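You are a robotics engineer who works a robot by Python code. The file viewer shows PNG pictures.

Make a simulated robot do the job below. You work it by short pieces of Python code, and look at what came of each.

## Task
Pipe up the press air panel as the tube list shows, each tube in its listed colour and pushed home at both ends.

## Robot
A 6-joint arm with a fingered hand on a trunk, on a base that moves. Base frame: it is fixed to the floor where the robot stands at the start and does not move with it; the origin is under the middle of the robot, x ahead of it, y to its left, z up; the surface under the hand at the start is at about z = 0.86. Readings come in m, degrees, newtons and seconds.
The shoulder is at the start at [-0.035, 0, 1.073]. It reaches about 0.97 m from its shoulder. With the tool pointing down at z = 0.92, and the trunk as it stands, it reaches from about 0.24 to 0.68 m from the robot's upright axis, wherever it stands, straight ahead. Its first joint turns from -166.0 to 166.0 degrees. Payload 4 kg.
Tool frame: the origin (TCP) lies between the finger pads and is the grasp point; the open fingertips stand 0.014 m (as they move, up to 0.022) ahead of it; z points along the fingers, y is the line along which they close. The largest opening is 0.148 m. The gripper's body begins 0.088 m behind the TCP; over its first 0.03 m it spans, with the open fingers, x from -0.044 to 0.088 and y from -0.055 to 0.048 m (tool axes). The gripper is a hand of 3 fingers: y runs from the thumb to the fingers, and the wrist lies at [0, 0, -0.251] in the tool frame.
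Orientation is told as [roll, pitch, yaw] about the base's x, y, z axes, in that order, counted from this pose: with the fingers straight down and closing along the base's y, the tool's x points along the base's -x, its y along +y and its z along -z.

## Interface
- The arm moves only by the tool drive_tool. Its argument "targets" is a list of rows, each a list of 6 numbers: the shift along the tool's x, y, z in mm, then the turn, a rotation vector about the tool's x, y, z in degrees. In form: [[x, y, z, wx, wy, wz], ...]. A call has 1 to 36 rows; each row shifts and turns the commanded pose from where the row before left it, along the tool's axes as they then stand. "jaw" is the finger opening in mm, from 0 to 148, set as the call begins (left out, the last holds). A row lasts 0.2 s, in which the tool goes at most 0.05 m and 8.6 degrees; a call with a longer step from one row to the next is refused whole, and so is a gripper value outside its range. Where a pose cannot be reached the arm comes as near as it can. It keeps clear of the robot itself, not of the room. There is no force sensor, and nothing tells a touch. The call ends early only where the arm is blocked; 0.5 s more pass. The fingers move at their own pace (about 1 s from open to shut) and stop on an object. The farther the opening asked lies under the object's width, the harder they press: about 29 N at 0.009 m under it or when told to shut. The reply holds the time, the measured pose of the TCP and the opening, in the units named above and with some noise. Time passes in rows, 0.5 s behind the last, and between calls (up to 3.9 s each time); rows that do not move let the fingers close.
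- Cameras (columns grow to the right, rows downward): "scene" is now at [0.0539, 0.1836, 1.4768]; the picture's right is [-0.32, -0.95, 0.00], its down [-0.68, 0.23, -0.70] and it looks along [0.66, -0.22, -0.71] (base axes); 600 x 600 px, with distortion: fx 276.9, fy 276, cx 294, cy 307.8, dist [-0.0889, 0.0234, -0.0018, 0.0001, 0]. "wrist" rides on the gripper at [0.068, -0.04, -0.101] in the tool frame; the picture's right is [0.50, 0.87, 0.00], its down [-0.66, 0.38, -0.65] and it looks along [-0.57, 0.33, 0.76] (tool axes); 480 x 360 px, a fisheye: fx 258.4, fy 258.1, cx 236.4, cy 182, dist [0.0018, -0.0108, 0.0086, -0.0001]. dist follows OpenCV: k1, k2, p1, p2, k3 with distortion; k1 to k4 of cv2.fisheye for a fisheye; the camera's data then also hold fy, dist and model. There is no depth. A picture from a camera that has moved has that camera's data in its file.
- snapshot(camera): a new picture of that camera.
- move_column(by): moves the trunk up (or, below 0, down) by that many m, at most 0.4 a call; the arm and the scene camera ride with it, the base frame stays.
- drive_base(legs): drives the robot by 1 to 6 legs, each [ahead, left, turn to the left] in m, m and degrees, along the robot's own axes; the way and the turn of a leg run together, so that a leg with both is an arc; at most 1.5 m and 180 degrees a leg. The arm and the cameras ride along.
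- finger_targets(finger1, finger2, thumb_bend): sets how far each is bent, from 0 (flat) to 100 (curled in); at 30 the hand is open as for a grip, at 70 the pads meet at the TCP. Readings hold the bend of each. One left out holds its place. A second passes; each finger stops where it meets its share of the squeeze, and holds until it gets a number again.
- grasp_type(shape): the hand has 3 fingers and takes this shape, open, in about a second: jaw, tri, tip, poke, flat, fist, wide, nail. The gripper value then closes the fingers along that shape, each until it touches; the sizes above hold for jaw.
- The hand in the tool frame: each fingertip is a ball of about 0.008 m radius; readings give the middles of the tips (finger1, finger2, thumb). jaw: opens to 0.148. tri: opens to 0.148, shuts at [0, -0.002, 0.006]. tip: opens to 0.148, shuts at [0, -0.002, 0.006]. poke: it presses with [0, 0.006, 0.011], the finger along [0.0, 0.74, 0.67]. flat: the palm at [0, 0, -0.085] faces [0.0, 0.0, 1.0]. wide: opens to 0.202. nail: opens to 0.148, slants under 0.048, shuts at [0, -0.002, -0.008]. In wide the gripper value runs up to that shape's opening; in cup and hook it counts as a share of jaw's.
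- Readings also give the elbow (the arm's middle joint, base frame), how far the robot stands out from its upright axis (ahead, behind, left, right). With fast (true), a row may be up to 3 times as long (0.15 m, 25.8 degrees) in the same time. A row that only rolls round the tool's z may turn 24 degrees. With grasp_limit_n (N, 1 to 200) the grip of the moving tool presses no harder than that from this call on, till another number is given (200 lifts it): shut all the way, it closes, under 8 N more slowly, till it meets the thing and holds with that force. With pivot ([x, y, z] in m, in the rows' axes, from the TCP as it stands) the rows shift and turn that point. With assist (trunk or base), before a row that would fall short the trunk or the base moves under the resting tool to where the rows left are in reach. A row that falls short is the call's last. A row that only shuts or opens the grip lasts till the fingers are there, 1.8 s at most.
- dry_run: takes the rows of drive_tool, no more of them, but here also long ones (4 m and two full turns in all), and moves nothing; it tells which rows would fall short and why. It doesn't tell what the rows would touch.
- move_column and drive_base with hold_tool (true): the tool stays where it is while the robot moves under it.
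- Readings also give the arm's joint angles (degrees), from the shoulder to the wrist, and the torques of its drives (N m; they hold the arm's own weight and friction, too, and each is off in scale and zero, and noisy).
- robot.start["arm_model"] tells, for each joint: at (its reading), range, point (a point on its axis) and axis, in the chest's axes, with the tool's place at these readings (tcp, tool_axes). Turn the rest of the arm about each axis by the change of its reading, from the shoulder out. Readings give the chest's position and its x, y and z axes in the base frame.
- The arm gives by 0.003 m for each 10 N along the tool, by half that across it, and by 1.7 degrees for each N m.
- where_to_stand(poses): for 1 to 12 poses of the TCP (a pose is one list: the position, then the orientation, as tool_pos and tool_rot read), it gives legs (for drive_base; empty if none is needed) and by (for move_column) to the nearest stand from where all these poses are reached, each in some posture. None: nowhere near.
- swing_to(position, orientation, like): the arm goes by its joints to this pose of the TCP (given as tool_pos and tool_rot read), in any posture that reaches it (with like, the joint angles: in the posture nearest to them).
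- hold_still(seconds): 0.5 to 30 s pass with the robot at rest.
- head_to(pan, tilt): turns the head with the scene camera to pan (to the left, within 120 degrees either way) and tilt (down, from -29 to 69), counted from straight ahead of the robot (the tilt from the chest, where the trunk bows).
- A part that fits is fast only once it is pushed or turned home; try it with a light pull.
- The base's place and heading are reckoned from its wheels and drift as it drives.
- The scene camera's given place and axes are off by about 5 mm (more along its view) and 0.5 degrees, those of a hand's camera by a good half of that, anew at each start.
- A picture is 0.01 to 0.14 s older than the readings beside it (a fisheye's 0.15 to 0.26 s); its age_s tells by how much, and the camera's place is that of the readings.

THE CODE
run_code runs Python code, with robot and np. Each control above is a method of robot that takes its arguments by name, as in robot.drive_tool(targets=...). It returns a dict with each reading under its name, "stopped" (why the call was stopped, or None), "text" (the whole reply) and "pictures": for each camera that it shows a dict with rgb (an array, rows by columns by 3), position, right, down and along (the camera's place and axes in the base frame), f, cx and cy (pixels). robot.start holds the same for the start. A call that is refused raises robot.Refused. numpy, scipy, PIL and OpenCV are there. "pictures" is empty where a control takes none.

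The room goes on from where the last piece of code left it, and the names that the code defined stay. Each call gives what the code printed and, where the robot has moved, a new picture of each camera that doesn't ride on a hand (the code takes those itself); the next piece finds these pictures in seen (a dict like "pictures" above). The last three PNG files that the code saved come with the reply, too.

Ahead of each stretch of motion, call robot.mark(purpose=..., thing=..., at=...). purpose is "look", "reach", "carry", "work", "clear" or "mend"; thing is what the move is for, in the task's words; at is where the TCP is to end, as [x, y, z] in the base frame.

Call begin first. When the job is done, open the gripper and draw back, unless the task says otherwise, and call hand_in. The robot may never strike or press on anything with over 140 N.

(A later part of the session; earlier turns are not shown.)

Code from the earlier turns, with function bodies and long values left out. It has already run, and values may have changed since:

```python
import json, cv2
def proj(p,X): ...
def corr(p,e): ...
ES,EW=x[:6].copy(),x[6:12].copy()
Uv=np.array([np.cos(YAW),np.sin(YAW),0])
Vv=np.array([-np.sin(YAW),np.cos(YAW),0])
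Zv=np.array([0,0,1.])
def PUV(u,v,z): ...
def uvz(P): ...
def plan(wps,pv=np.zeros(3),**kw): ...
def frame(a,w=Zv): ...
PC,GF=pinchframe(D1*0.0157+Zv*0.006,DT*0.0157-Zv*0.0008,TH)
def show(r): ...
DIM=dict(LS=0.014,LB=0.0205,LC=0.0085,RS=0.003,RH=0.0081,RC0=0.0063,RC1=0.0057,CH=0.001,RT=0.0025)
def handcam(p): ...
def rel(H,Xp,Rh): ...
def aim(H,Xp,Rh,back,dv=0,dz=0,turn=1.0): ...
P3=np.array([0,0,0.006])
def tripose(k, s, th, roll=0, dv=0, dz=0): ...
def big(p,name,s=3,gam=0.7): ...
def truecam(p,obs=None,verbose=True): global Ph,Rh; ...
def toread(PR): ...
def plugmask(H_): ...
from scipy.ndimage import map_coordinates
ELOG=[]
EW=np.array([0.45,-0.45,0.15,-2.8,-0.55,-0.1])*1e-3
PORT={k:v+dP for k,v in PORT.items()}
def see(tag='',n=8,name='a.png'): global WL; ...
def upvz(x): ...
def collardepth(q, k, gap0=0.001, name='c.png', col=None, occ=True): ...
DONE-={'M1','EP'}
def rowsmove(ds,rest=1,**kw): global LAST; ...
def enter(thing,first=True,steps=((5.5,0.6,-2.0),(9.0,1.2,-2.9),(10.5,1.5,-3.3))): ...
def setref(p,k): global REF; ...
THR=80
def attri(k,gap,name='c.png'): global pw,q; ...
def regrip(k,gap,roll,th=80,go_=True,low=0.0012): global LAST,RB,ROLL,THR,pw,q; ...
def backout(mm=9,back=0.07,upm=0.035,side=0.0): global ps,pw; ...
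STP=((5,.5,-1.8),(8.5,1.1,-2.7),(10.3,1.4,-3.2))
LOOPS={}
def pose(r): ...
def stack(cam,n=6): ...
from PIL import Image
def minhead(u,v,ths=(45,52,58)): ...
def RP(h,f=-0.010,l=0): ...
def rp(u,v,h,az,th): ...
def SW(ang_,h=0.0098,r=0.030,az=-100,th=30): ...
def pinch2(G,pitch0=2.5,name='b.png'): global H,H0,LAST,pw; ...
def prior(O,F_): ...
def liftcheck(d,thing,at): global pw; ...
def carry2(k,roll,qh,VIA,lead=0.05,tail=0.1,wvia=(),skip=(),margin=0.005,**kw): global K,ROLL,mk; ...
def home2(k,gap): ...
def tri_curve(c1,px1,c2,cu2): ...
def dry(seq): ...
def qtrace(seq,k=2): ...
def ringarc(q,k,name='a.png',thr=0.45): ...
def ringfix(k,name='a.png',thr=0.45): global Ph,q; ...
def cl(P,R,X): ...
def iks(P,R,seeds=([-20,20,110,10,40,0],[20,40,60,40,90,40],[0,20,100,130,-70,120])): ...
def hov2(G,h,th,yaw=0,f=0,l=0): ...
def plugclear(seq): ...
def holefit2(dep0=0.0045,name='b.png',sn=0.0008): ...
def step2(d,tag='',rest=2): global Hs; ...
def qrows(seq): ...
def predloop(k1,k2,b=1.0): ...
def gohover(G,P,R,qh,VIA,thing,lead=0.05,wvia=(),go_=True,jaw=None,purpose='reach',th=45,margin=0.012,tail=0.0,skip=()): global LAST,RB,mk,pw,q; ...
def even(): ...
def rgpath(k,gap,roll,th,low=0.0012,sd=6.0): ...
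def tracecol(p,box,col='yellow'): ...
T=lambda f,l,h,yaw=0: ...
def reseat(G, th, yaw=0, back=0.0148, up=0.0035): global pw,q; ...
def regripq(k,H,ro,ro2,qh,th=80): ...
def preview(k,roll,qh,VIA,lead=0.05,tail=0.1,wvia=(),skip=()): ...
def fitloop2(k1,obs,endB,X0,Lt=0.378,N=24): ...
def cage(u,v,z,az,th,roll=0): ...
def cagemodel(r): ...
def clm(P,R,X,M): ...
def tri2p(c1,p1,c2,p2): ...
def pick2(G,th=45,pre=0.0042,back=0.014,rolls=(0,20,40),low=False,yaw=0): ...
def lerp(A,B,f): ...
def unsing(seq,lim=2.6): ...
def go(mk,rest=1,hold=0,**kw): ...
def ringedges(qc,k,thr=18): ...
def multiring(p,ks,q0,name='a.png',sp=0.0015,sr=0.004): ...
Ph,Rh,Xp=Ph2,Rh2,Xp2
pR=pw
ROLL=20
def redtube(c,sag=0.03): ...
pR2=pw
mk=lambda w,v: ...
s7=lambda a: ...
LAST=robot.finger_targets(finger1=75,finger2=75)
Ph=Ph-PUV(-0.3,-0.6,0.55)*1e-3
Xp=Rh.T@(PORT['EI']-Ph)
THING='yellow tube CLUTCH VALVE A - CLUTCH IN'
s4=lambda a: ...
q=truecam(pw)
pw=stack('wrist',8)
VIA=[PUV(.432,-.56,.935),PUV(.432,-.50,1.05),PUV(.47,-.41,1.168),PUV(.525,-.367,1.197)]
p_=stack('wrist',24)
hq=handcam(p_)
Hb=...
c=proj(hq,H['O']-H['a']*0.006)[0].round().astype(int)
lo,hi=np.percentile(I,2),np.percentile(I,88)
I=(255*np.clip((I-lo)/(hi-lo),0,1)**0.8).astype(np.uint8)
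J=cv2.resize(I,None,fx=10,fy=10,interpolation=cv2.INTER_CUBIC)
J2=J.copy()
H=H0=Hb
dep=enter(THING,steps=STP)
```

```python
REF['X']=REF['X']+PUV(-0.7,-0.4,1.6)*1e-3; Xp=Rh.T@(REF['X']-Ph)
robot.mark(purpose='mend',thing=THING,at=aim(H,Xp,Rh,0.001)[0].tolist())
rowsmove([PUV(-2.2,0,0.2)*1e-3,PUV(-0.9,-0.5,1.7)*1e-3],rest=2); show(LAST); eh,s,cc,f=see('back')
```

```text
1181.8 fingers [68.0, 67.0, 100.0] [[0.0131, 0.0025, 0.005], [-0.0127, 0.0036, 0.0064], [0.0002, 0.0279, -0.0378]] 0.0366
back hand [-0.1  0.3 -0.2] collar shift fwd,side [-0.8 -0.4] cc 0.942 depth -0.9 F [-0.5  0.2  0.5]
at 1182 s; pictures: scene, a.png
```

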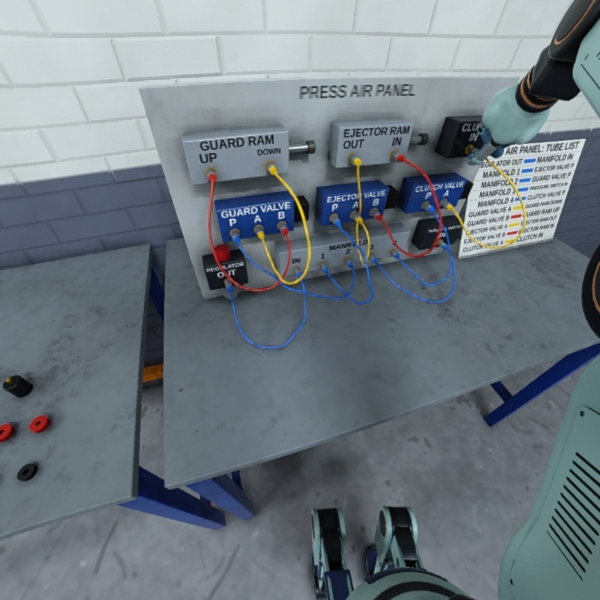

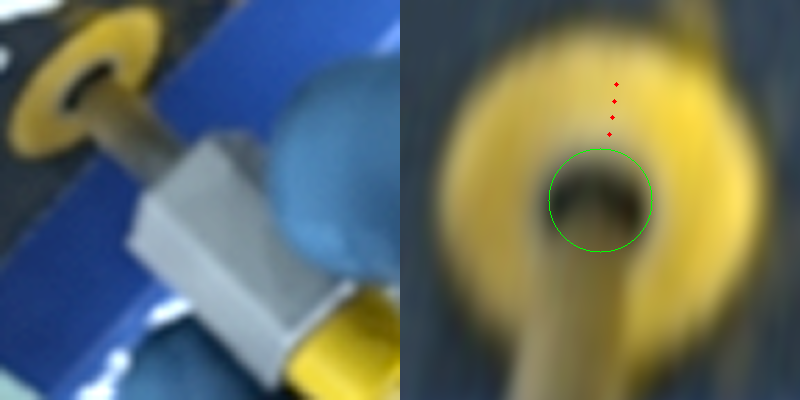

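```python
robot.mark(purpose='work',thing=THING,at=aim(H,Xp,Rh,-0.008)[0].tolist())
RB=LAST
rowsmove([PUV(0.8,-0.3,0.7)*1e-3,PUV(1.6,0,0)*1e-3,PUV(1.6,0,0)*1e-3],rest=1); show(LAST); eh,s,cc,f=see('in')
```

```text
1182.7 fingers [68.0, 67.0, 100.0] [[0.0131, 0.0025, 0.005], [-0.0127, 0.0036, 0.0064], [0.0002, 0.0279, -0.0378]] 0.0367
in hand [ 3.1 -0.8  0.5] collar shift fwd,side [-1.2 -0.4] cc 0.937 depth 1.9 F [0.8 0.3 0.2]
at 1183 s; pictures: scene, a.png
```

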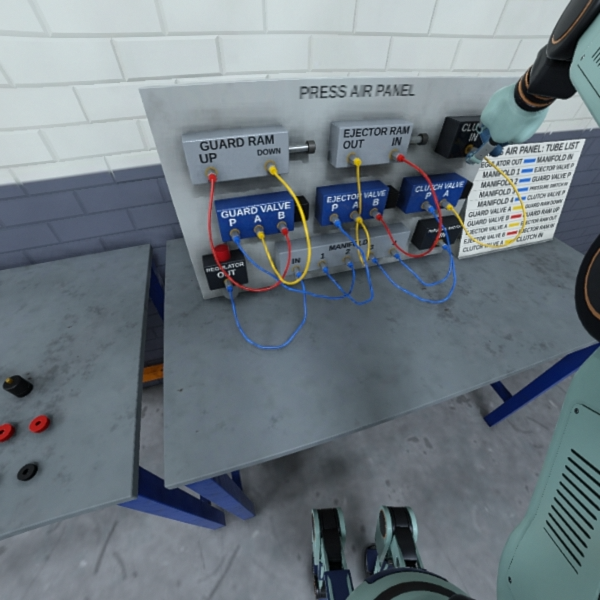

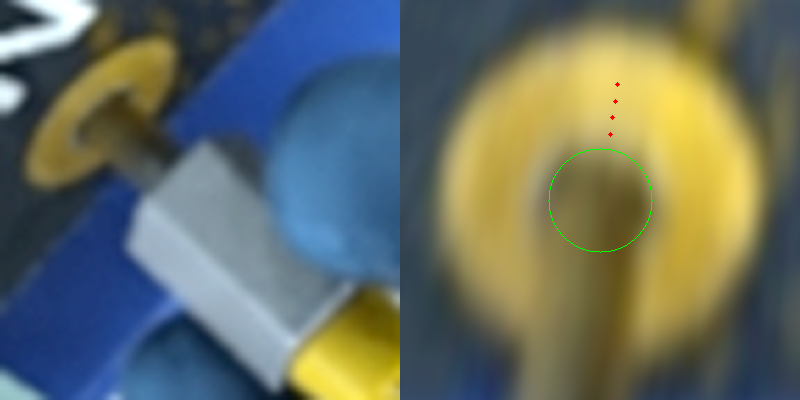

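```python
rowsmove([PUV(1.6,0.25,0.1)*1e-3]*4,rest=1); show(LAST); eh,s,cc,f=see('in2'); Hs=holefit2(dep0=0.0065,sn=0.0006)
```

```text
1183.9 fingers [68.0, 67.0, 100.0] [[0.0131, 0.0025, 0.005], [-0.0127, 0.0036, 0.0064], [0.0002, 0.0279, -0.0378]] 0.0368
in2 hand [9.  0.8 1.7] collar shift fwd,side [-1.8 -0.4] cc 0.92 depth 7.2 F [ 3.4  1.4 -0. ]
[(np.float64(6.67), [0.6, -0.8]), (np.float64(7.05), [0.4, 1.5]), (np.float64(7.05), [0.4, 0.3]), (np.float64(7.1), [0.2, 0.5]), (np.float64(7.12), [0.1, 0.5])]
tip-port uvz mm [7.6 0.5 0. ] yaw,pitch [ 0.5 -0.6]
tips in plug frame [[-13.4, -13.4, 1.8], [-13.5, 12.4, 0.0]]
at 1184 s; pictures: scene, a.png, b.png
```

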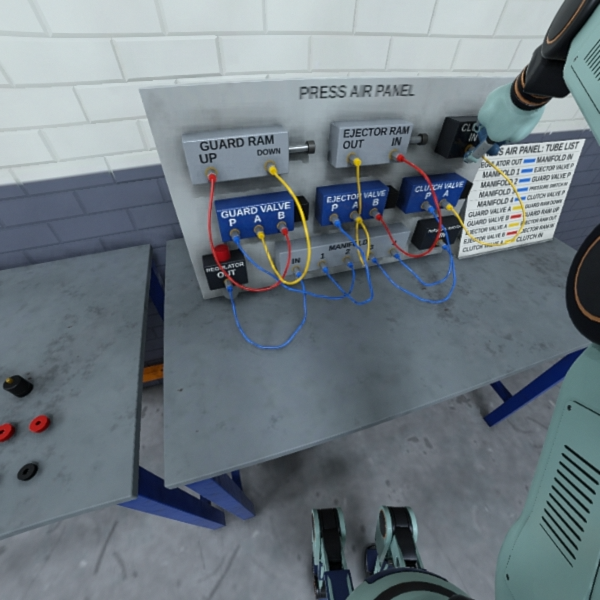

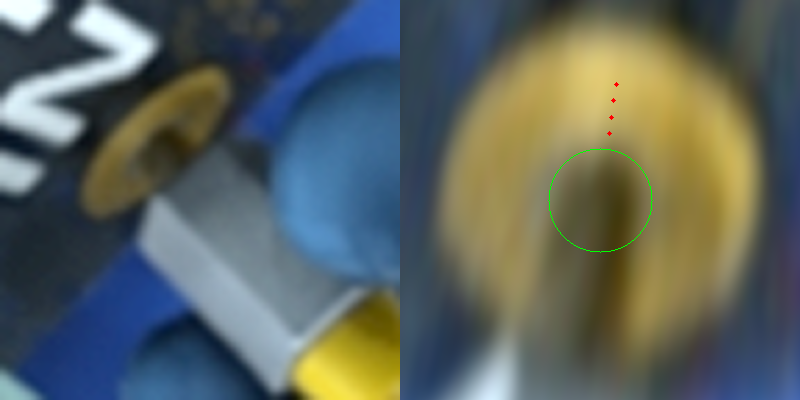

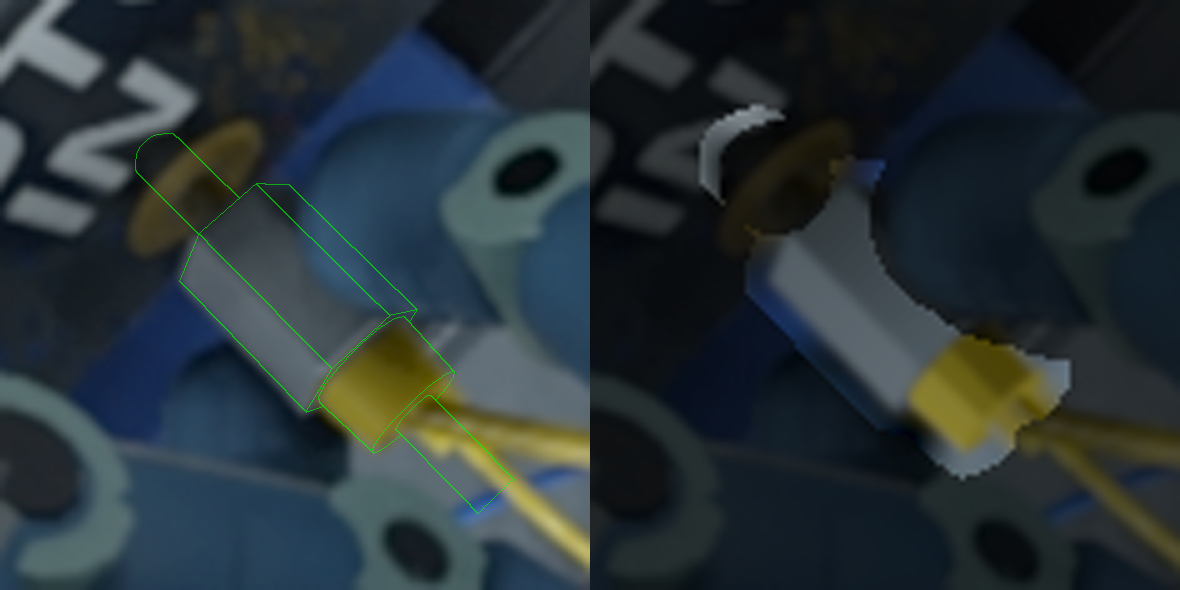

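```python
Ph=Ph-(REF['X']-PORT['CI']); gap=0.0067
regrip('CI',gap,-6,th=79); show(LAST); ringfix('CI'); f=collardepth(q,'CI',gap0=gap,name='b.png'); big(pw,'w.png',2)
```

```text
t 1188.1 err mm [0.9 2.2 0.1] deg 0.44 q [31.5, 11.7, 0.0, 84.3, 96.7, 47.4, 71.2]
rings [] true-read uvz mm [ 0.5 -2.7 -0.6] deg 0.15
P3 [-34.5   0.6   0.4]
1188.1 jaw [62.0, 62.0, 63.0] [[0.0204, 0.0107, 0.006], [-0.0203, 0.0108, 0.0055], [0.0001, -0.0235, 0.0062]] 0.0289
35 ring centre v,z mm [-0.62  0.34] rms 0.52
P3 [-34.5   1.2   0. ]
CI gap mm 7.5 off [ 0.4 -0.3] rms 9.6
at 1188 s; pictures: scene, a.png, b.png, w.png
```

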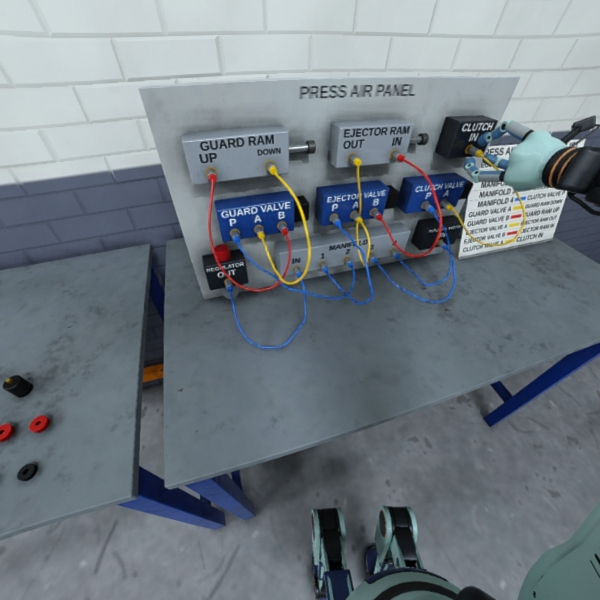

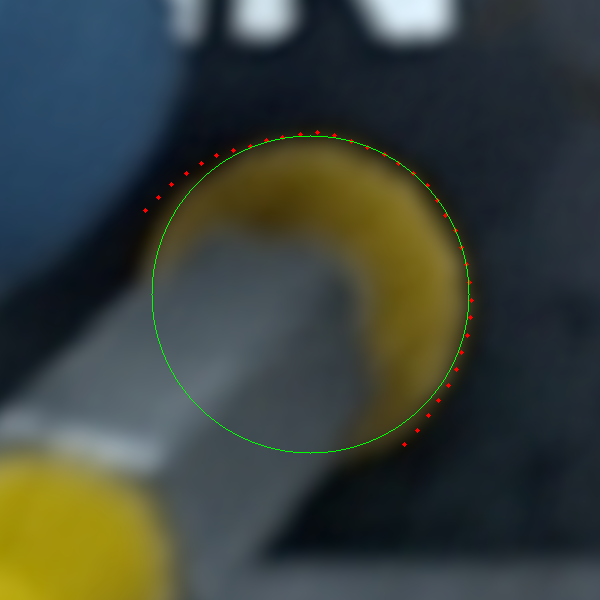

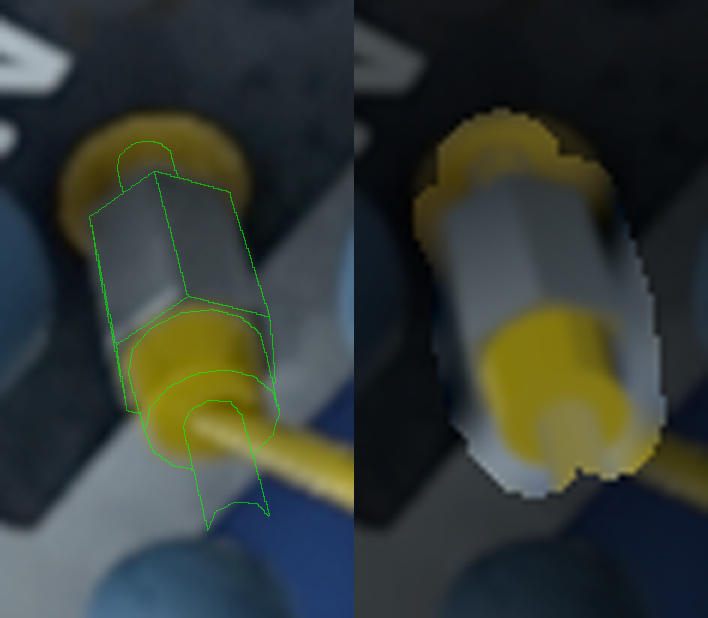

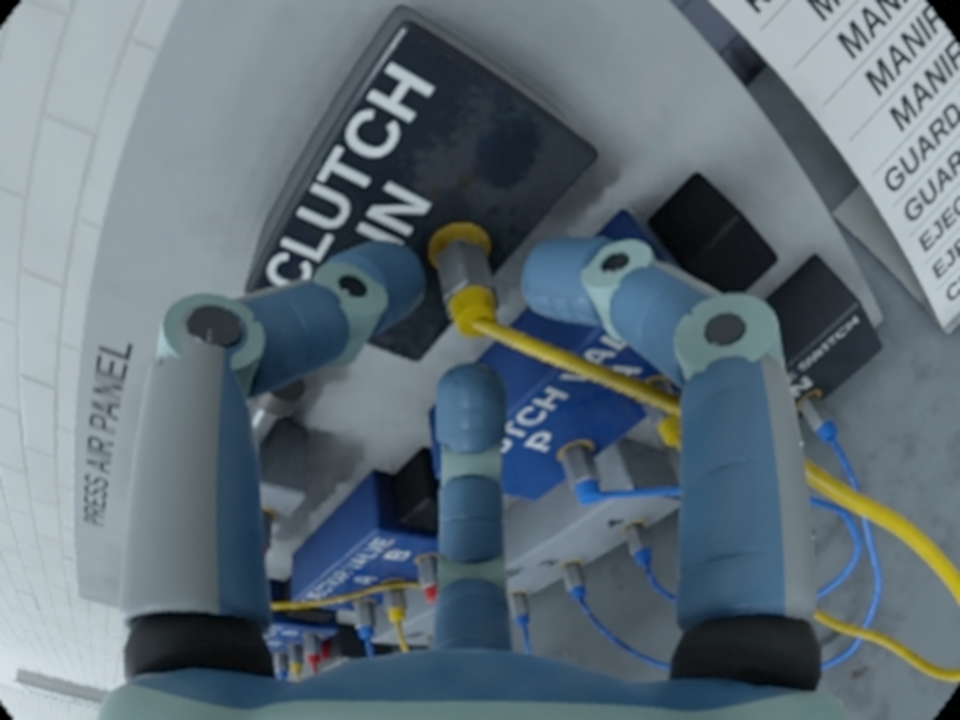

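```python
T_=toread(tripose('CI',0.0070+0.0300,THR,ROLL,**upvz(-0.0012))); d=T_[0]+T_[1]@P3-(pose(LAST)[0]+pose(LAST)[1]@P3); print(uvz(d)*1000)
rowsmove([d],rest=1); attri('CI',0.007); ringfix('CI')
f=home2('CI',0.0070); print(f); f=collardepth(q,'CI',gap0=.001,name='a.png')
```

```text
[-2.4954 -1.3014 -1.2113]
rings [] true-read uvz mm [-1.7 -1.7 -1.1] deg 0.1
P3 [-38.3  -0.9  -0.5]
38 ring centre v,z mm [-0.46 -0.8 ] rms 0.65
P3 [-38.3  -0.5   0.3]
trim [ 1.5  0.3 -1.5]
1190.0 jaw [69.0, 69.0, 68.0] [[0.008, 0.0053, 0.0057], [-0.0082, 0.0045, 0.0061], [-0.0001, -0.0111, 0.006]] 0.0057
F [ 2.  -0.1 -0.2] P3 [-39.4  -0.9  -0.7] tips u [-40.7 -40.2 -37.3]
1192.2 jaw [71.0, 69.0, 69.0] [[0.0059, 0.0039, 0.0054], [-0.0084, 0.0052, 0.0045], [0.0005, -0.0072, 0.004]] 0.0045
F [27.6 -1.6 -1.2] P3 [-33.3  -1.7   3.5] tips u [-34.7 -35.8 -33.9]
[27.6 -1.6 -1.2]
CI gap mm -0.1 off [0.3 0.4] rms 5.2
at 1192 s; pictures: scene, b.png, c.png, a.png
```

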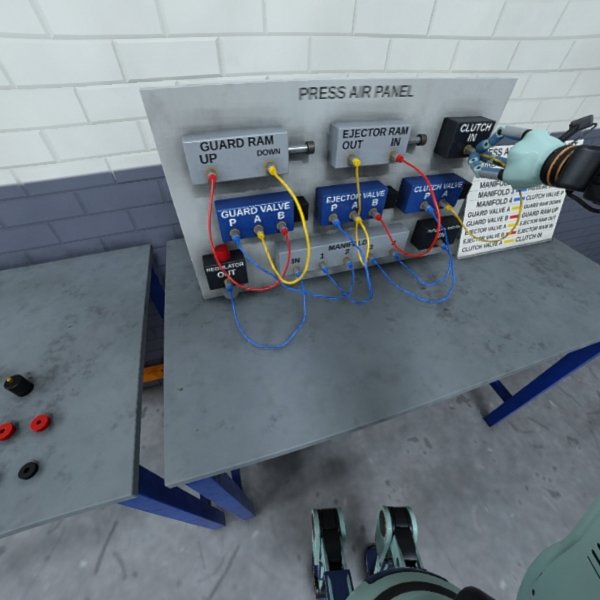

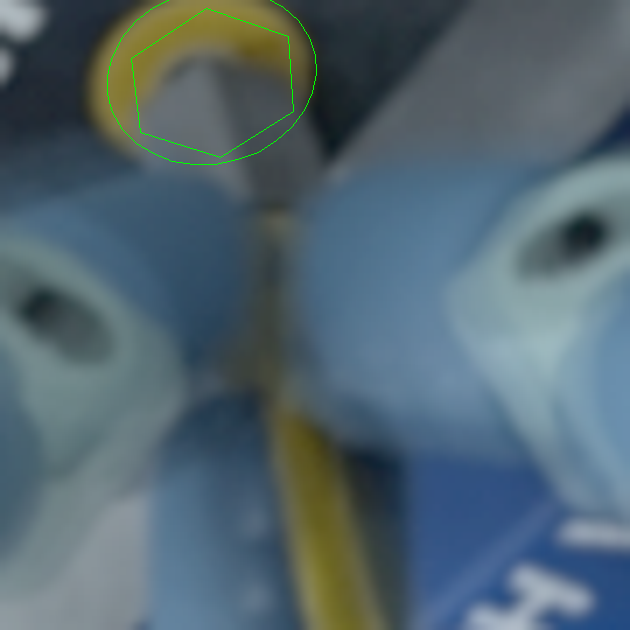

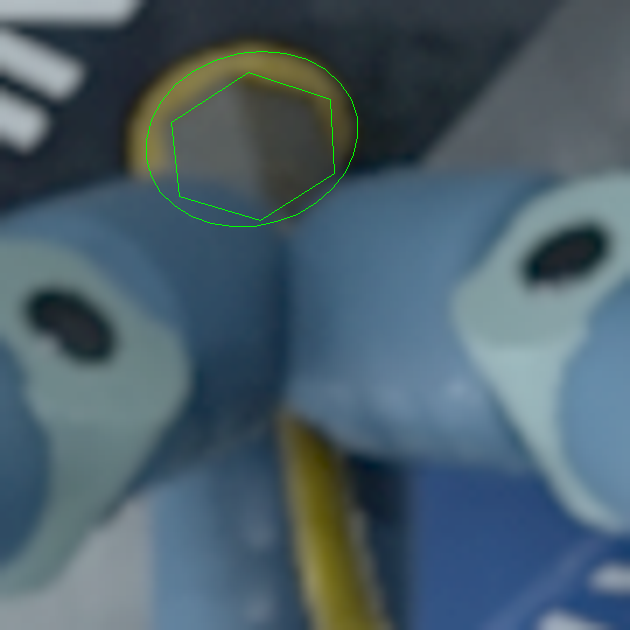

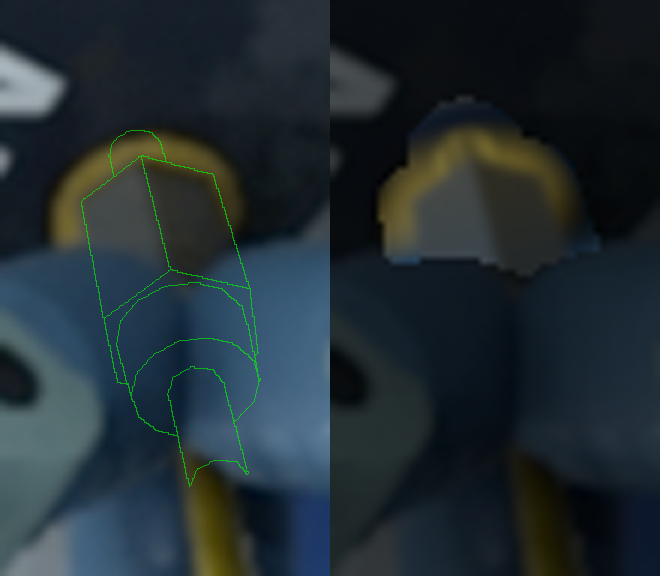

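```python
DONE.add('CI'); LOOPS.pop('CA-tail',None); backout(9,back=.085,upm=.06); pw=stack('wrist',10); q=truecam(pw); f=collardepth(q,'CI',gap0=.0005,name='b.png',occ=False); show(LAST); big(pw,'w.png',2)
ps=stack('scene',24); cs_=corr(ps,ES)
Image.fromarray(cv2.resize(ps['rgb'][100:360,160:590],None,fx=4,fy=4,interpolation=cv2.INTER_CUBIC)).save('a.png')
```

```text
unloaded F [ 8.5  1.  -1.2]
t 1195.1 err mm [ 1.5  1.4 -0.3] deg 0.14 q [40.6, 2.3, 0.0, 89.0, 91.8, 56.1, 78.1]
rings [] true-read uvz mm [-0.7 -1.   0.3] deg 0.22
CI gap mm 6.9 off [0.6 0.1] rms 7.8
1195.1 jaw [60.0, 61.0, 61.0] [[0.0228, 0.0135, 0.0058], [-0.0224, 0.0136, 0.0064], [0.0, -0.0248, 0.0063]] 0.0335
at 1195 s; pictures: scene, b.png, w.png, a.png
```

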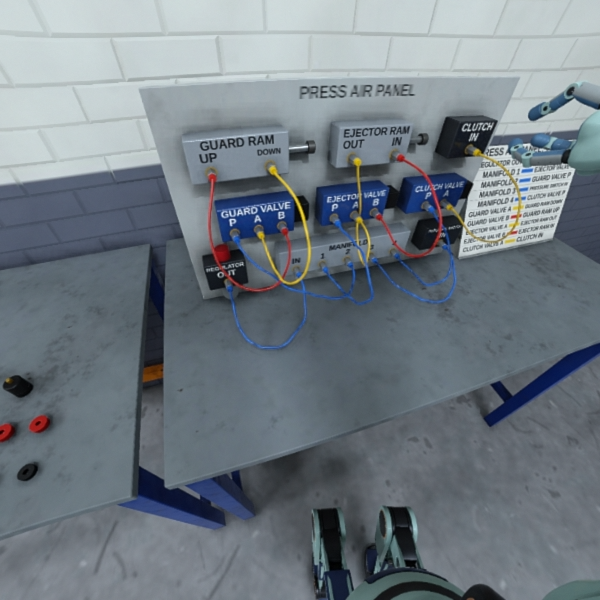

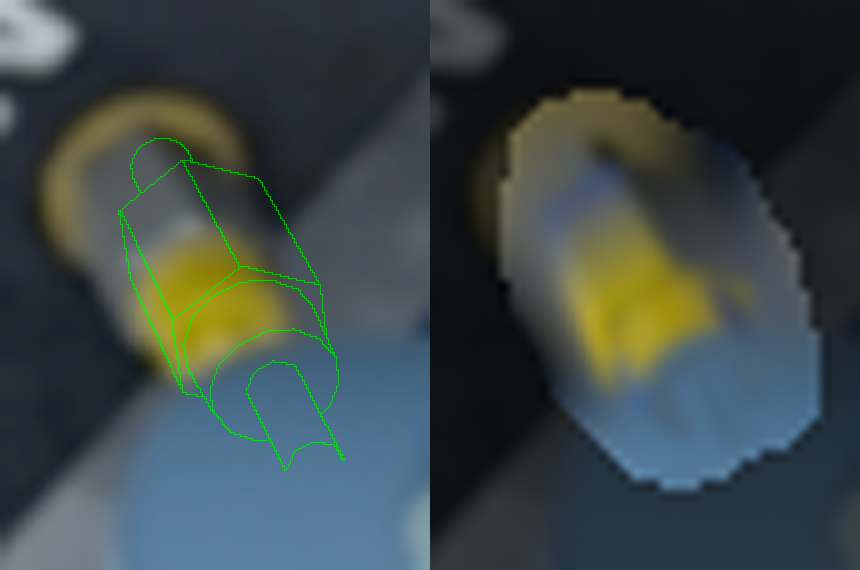

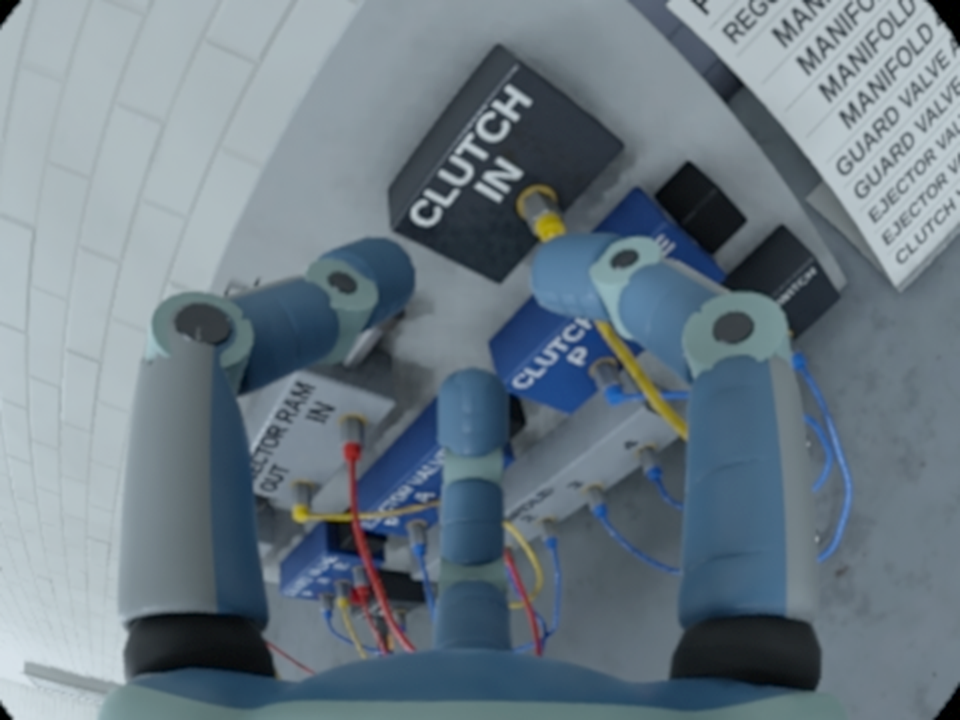

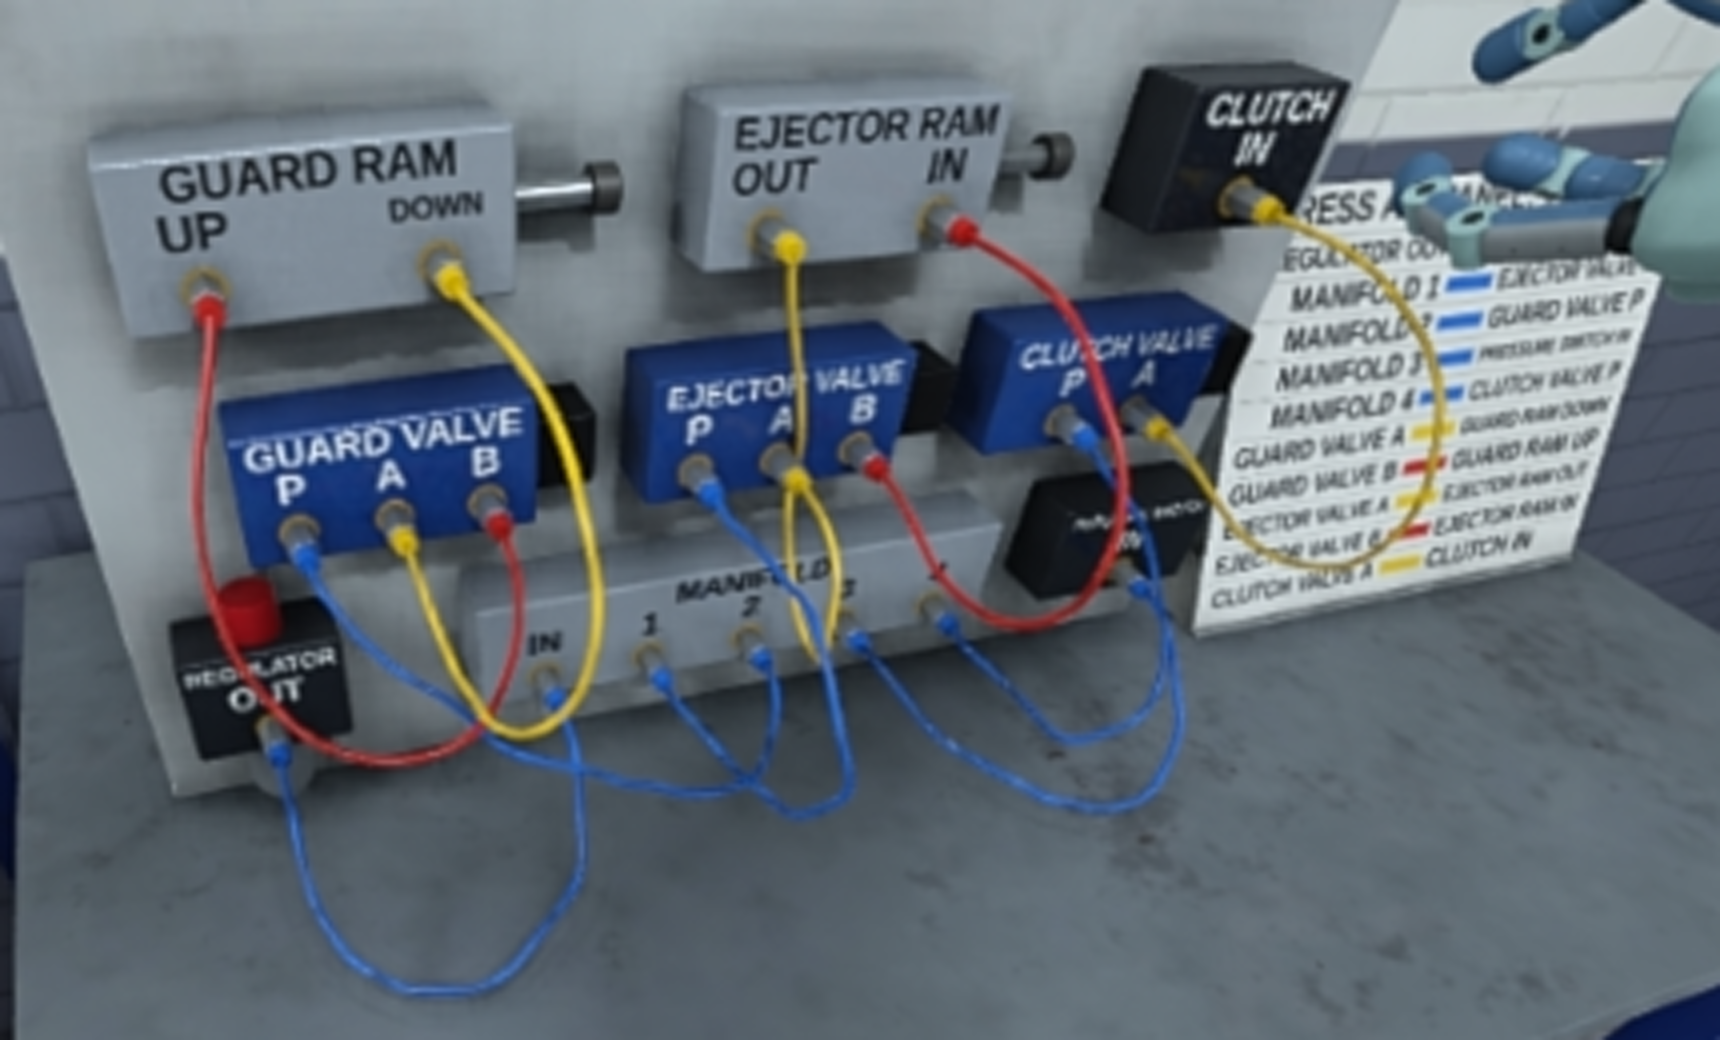

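```python
f=collardepth(q,'CI',gap0=.0,name='b.png',occ=True)
ps=stack('scene',40); cs_=corr(ps,ES); ims=[]
order=['REG','MIN','M1','EP','M2','GP','M3','PS','M4','CP','GA','GD','GB','GU','EA','EO','EB','EI','CA','CI']
for k in order:
    c=proj(cs_,PORT[k]-Uv*0.014)[0].round().astype(int); I=ps['rgb'][c[1]-12:c[1]+12,c[0]-12:c[0]+12].astype(float); I=(255*np.clip(I/np.percentile(I,99.5),0,1)**0.8).astype(np.uint8); J=cv2.resize(I,None,fx=13,fy=13,interpolation=cv2.INTER_CUBIC).copy()
    tt=np.linspace(0,2*np.pi,40)
    for s_,r_ in ((0,.0095),(.0272,.0058)):
        cv2.polylines(J,[((proj(cs_,PORT[k]-Uv*s_+r_*(np.cos(tt)[:,None]*Vv+np.sin(tt)[:,None]*Zv))-c+12.5)*13).astype(np.int32)],True,(0,255,0),1)
    cv2.putText(J,k,(4,20),0,0.7,(255,255,255),2); ims.append(J)
Image.fromarray(np.concatenate([np.concatenate(ims[i:i+5],1) for i in range(0,20,5)],0)).save('a.png')
```

```text
CI gap mm -0.4 off [1.2 0.8] rms 8.9
at 1195 s; pictures: b.png, a.png
```

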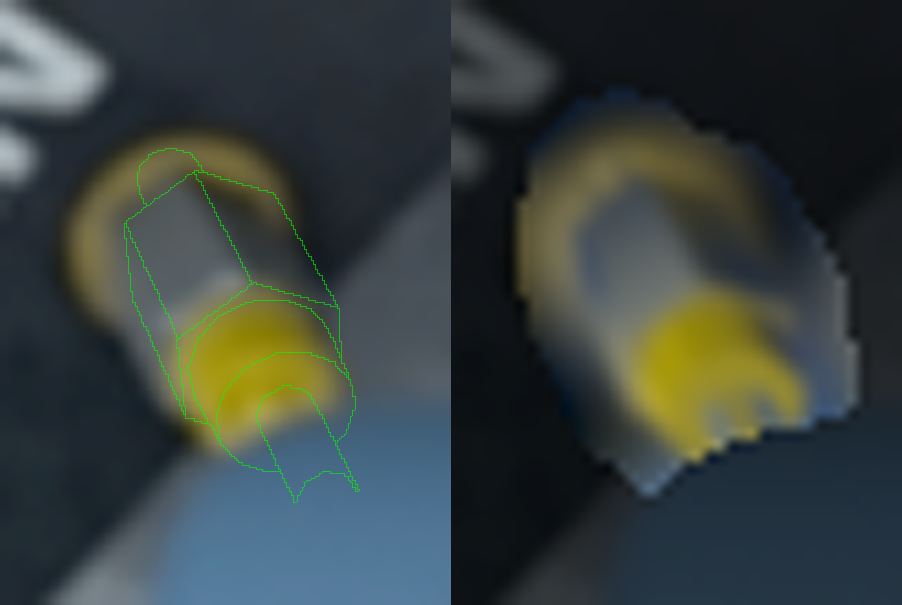

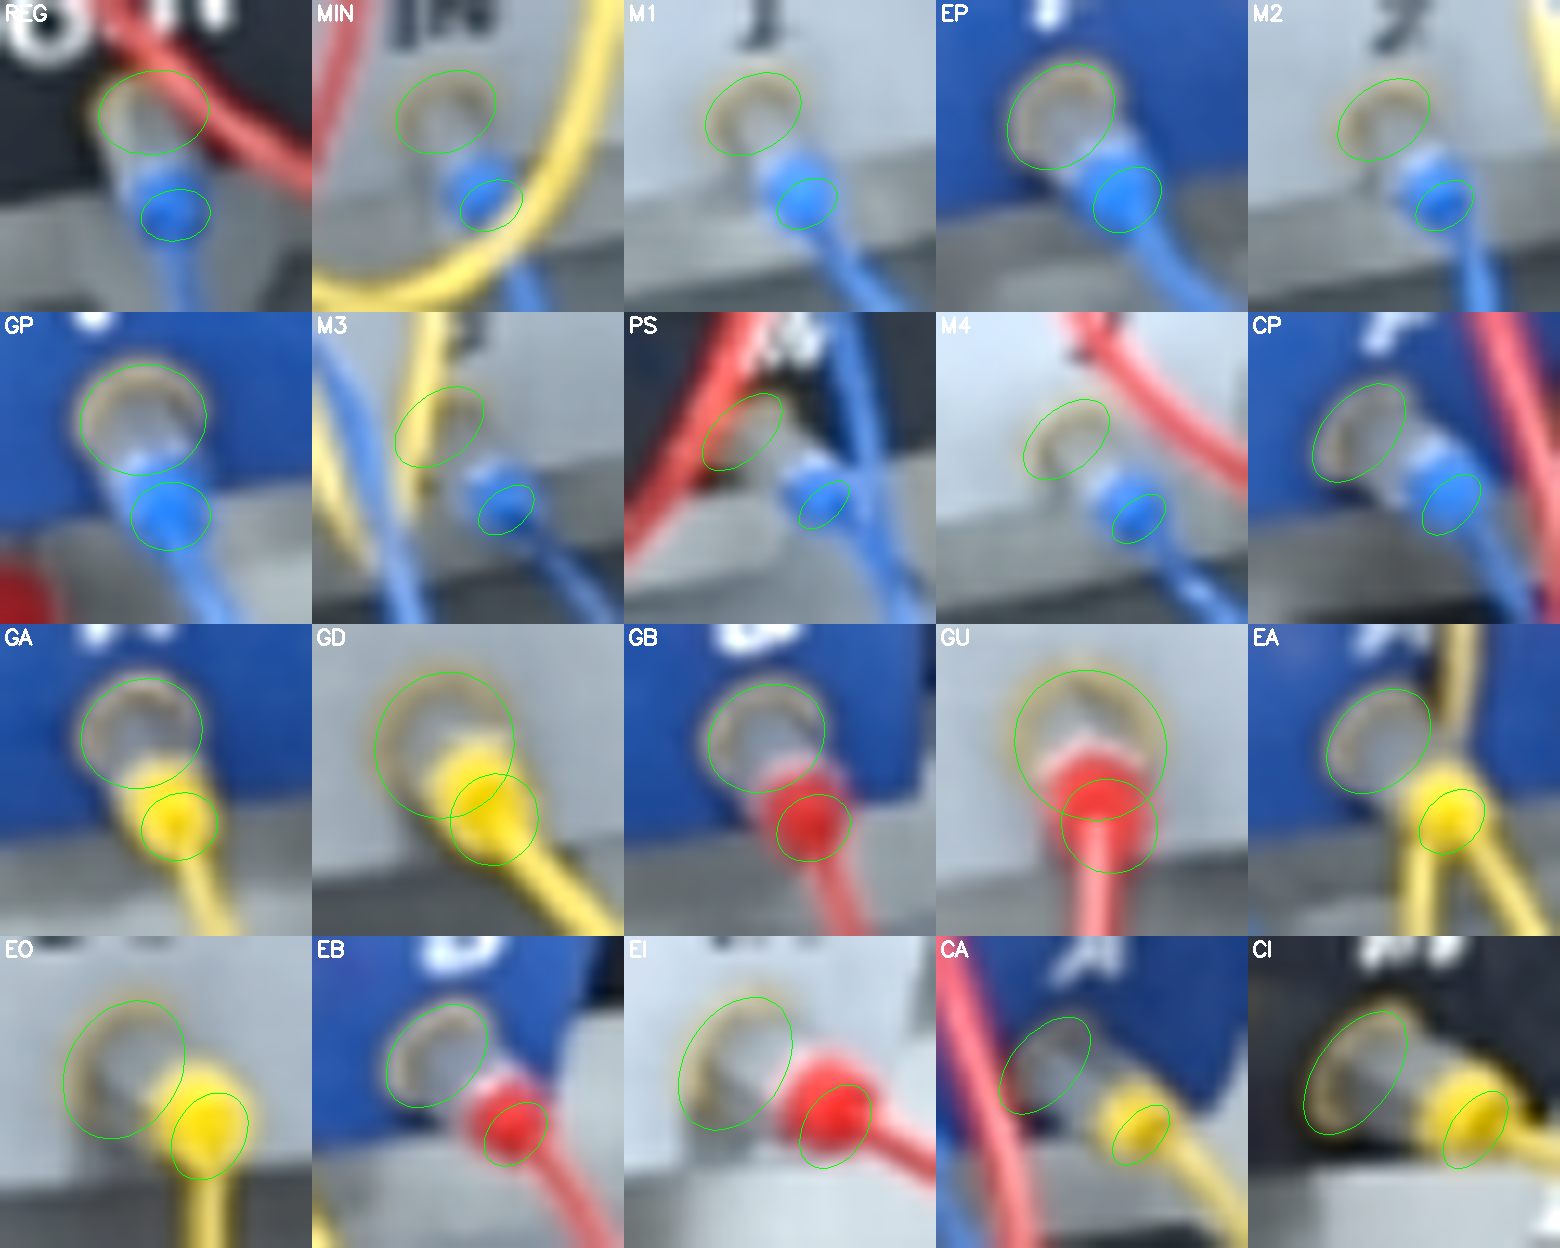

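```python
colof=dict(zip(order,['b']*10+['y','y','r','r','y','y','r','r','y','y']))
def chroma(I,c):
    I=I.astype(float); s=I.sum(2)+20
    return {'b':I[...,2]-I[...,0],'y':(I[...,0]+I[...,1])/2-I[...,2],'r':I[...,0]-(I[...,1]+I[...,2])/2}[c]/s
out={}
for k in order:
    C=chroma(ps['rgb'],colof[k]); d=cs_['position']-PORT[k]; n=d-Uv*(d@Uv); n/=np.linalg.norm(n)
    s=np.arange(0.010,0.034,0.0002); X=PORT[k]-Uv*s[:,None]+n*0.0062; uv=proj(cs_,X); pr=map_coordinates(C,[uv[:,1],uv[:,0]],order=3)
    lo=pr[:25].min(); hi=pr[50:].max(); i=np.nonzero((pr>(lo+hi)/2)&(np.arange(len(pr))>pr[:25].argmin()))[0][0]; out[k]=round((s[i]-0.0196)*1000,1)
print(out)
E=[l for l in ELOG if l[0] in ('mouth','8.5','in3')][-12:]; print([(l[0],l[2]['time']) for l in E])
ims=[]
def tile(p,k,tag):
    qq=corr(p,EW); c=proj(qq,PORT[k]-Uv*0.014)[0]; r=int(np.clip(0.024/np.linalg.norm(PORT[k]-qq['position'])*258,12,40)); c=c.round().astype(int)
    if not(r<c[0]<480-r and r<c[1]<360-r): return None
    I=p['rgb'][c[1]-r:c[1]+r,c[0]-r:c[0]+r].astype(float); I=(255*np.clip(I/np.percentile(I,99.5),0,1)**0.75).astype(np.uint8); J=cv2.resize(I,(300,300),interpolation=cv2.INTER_CUBIC); cv2.putText(J,k+' '+tag,(4,20),0,0.6,(0,255,0),2); return J
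pics=[(l[1],'%d'%l[2]['time']) for l in E[::2]]+[(pR,'R'),(pR2,'R2'),(pw,'now')]
for k in ('M1','M2','EP','GP','MIN'):
    row=[t for t in (tile(p,k,tag) for p,tag in pics) if t is not None][:6]; row+= [np.zeros((300,300,3),np.uint8)]*(6-len(row)); ims.append(np.concatenate(row,1))
Image.fromarray(np.concatenate(ims,0)).save('a.png')
```

```text
{'REG': np.float64(3.0), 'MIN': np.float64(2.0), 'M1': np.float64(2.4), 'EP': np.float64(2.6), 'M2': np.float64(3.6), 'GP': np.float64(3.2), 'M3': np.float64(3.4), 'PS': np.float64(2.8), 'M4': np.float64(2.6), 'CP': np.float64(2.0), 'GA': np.float64(1.8), 'GD': np.float64(1.8), 'GB': np.float64(2.8), 'GU': np.float64(1.8), 'EA': np.float64(3.0), 'EO': np.float64(2.4), 'EB': np.float64(3.6), 'EI': np.float64(3.4), 'CA': np.float64(3.4), 'CI': np.float64(2.6)}
[('mouth', 947.0), ('8.5', 949.0), ('mouth', 979.7), ('mouth', 1030.0), ('in3', 1033.6), ('mouth', 1086.0), ('8.5', 1088.8), ('mouth', 1120.3), ('8.5', 1122.7), ('mouth', 1149.9), ('8.5', 1153.3), ('mouth', 1180.9)]
at 1195 s; pictures: a.png
```

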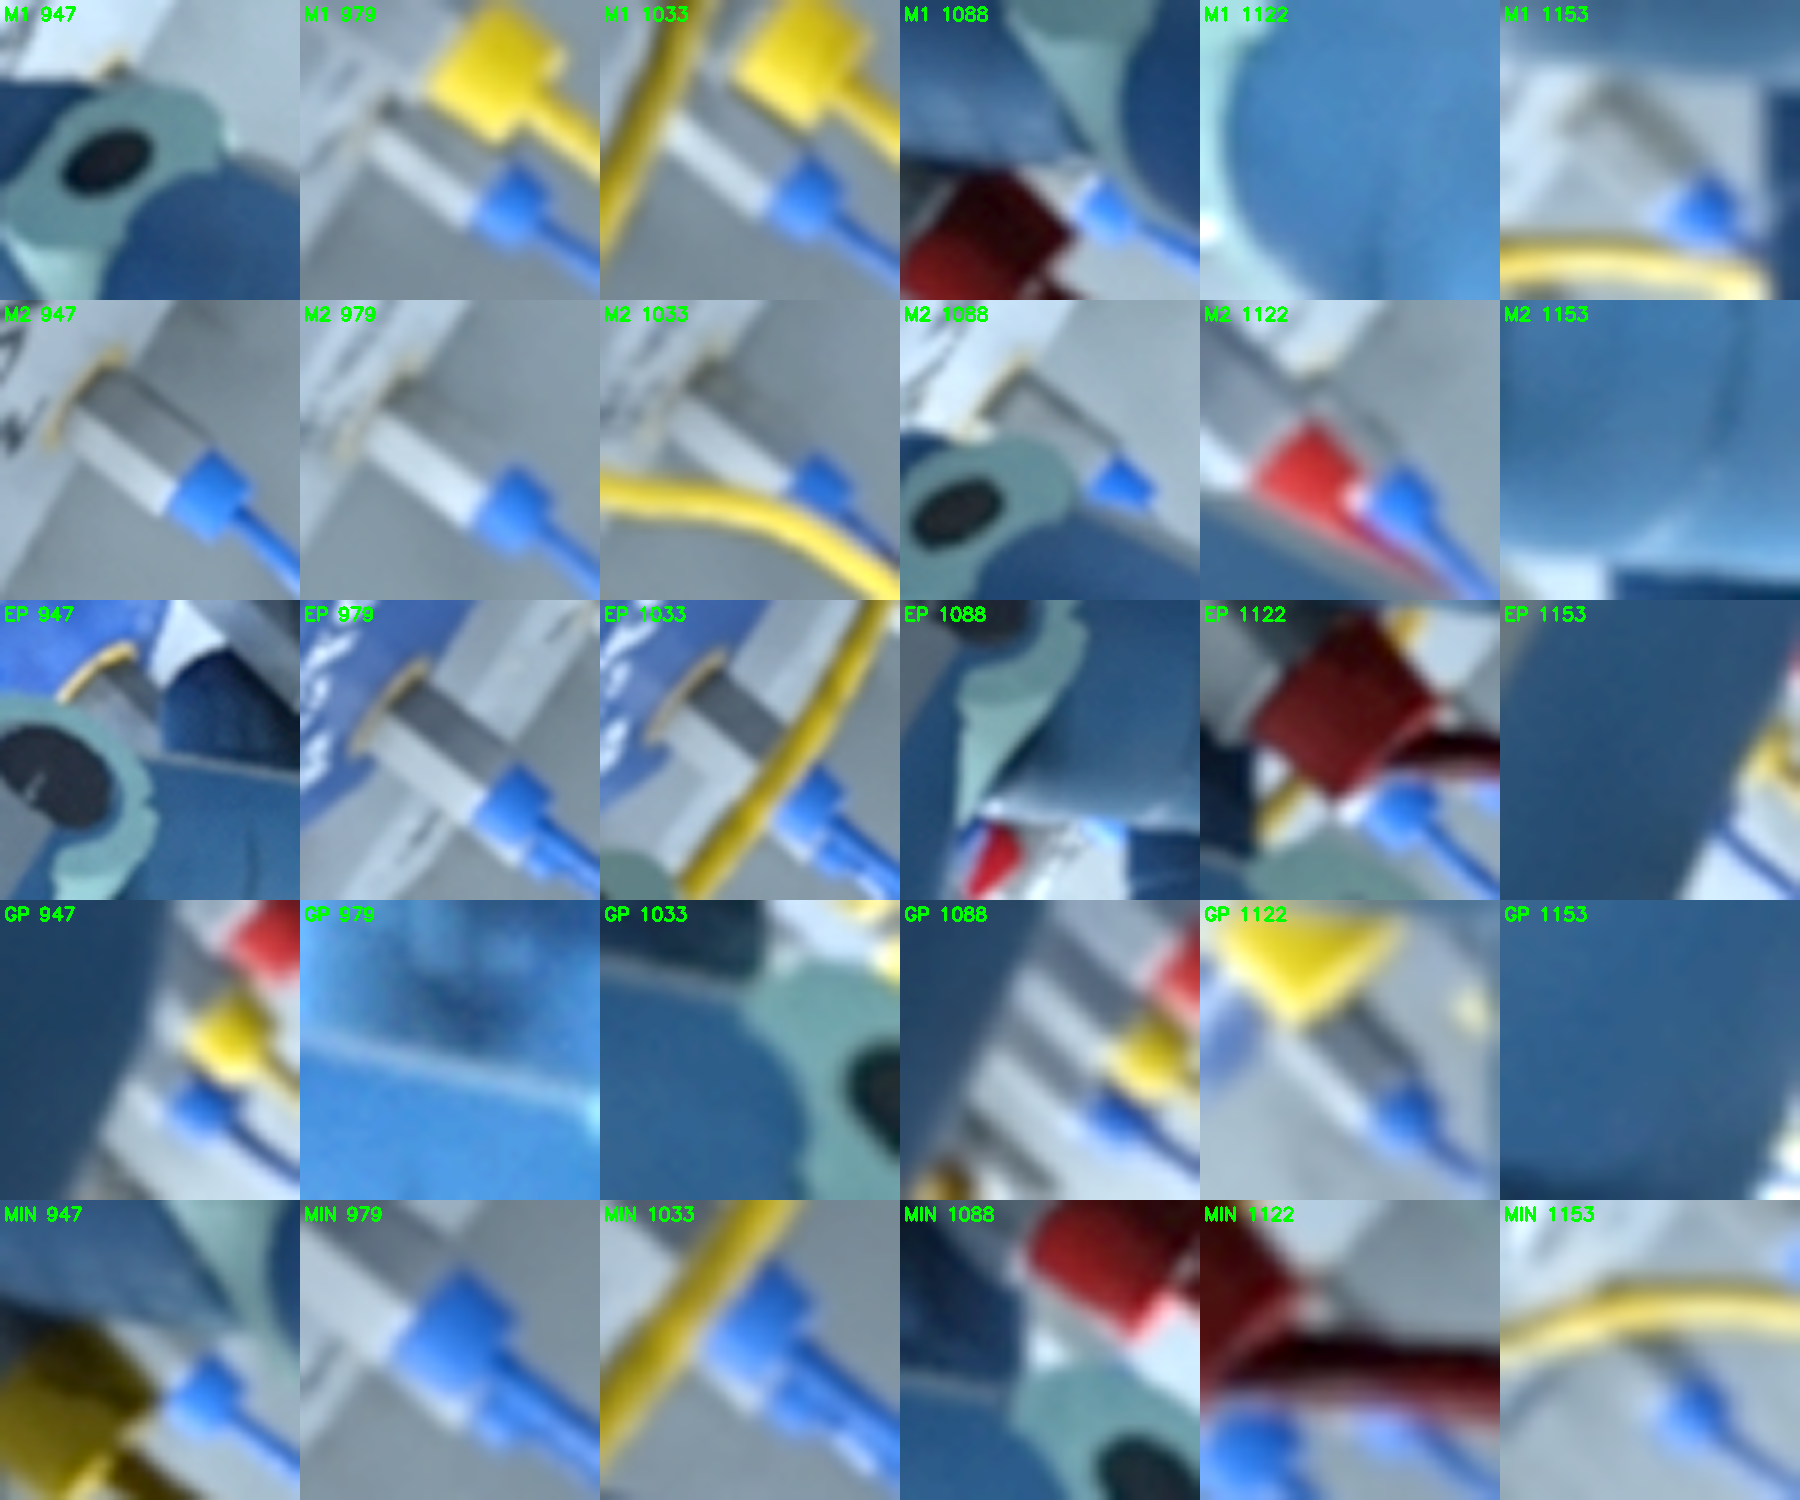

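```python
P0,R0_=pose(LAST); W=[(P0-Uv*0.05+Zv*0.025,R0_),(P0-Uv*0.15+Zv*0.045-Vv*0.03,R0_)]
robot.mark(purpose='clear',thing='press air panel',at=W[-1][0].round(3).tolist())
go(lambda w,v: plan(W,w=w,v=v),rest=2,jaw=80); show(LAST); print(uvz(pose(LAST)[0]))
ps=stack('scene',16); Image.fromarray(cv2.resize(ps['rgb'][100:360,160:590],None,fx=4,fy=4,interpolation=cv2.INTER_CUBIC)).save('a.png'); pw=stack('wrist',8); big(pw,'w.png',2)
```

```text
t 1197.0 err mm [ 1.1 -0.8 -1.8] deg 0.1 q [64.1, -2.0, 0.0, 91.5, 90.7, 79.5, 80.6]
1197.0 jaw [49.0, 48.0, 48.0] [[0.0409, 0.0243, 0.0055], [-0.0421, 0.0245, 0.0068], [0.0, -0.0492, 0.0057]] 0.0793
[ 0.3504 -0.3812  1.2881]
at 1197 s; pictures: scene, a.png, w.png
```

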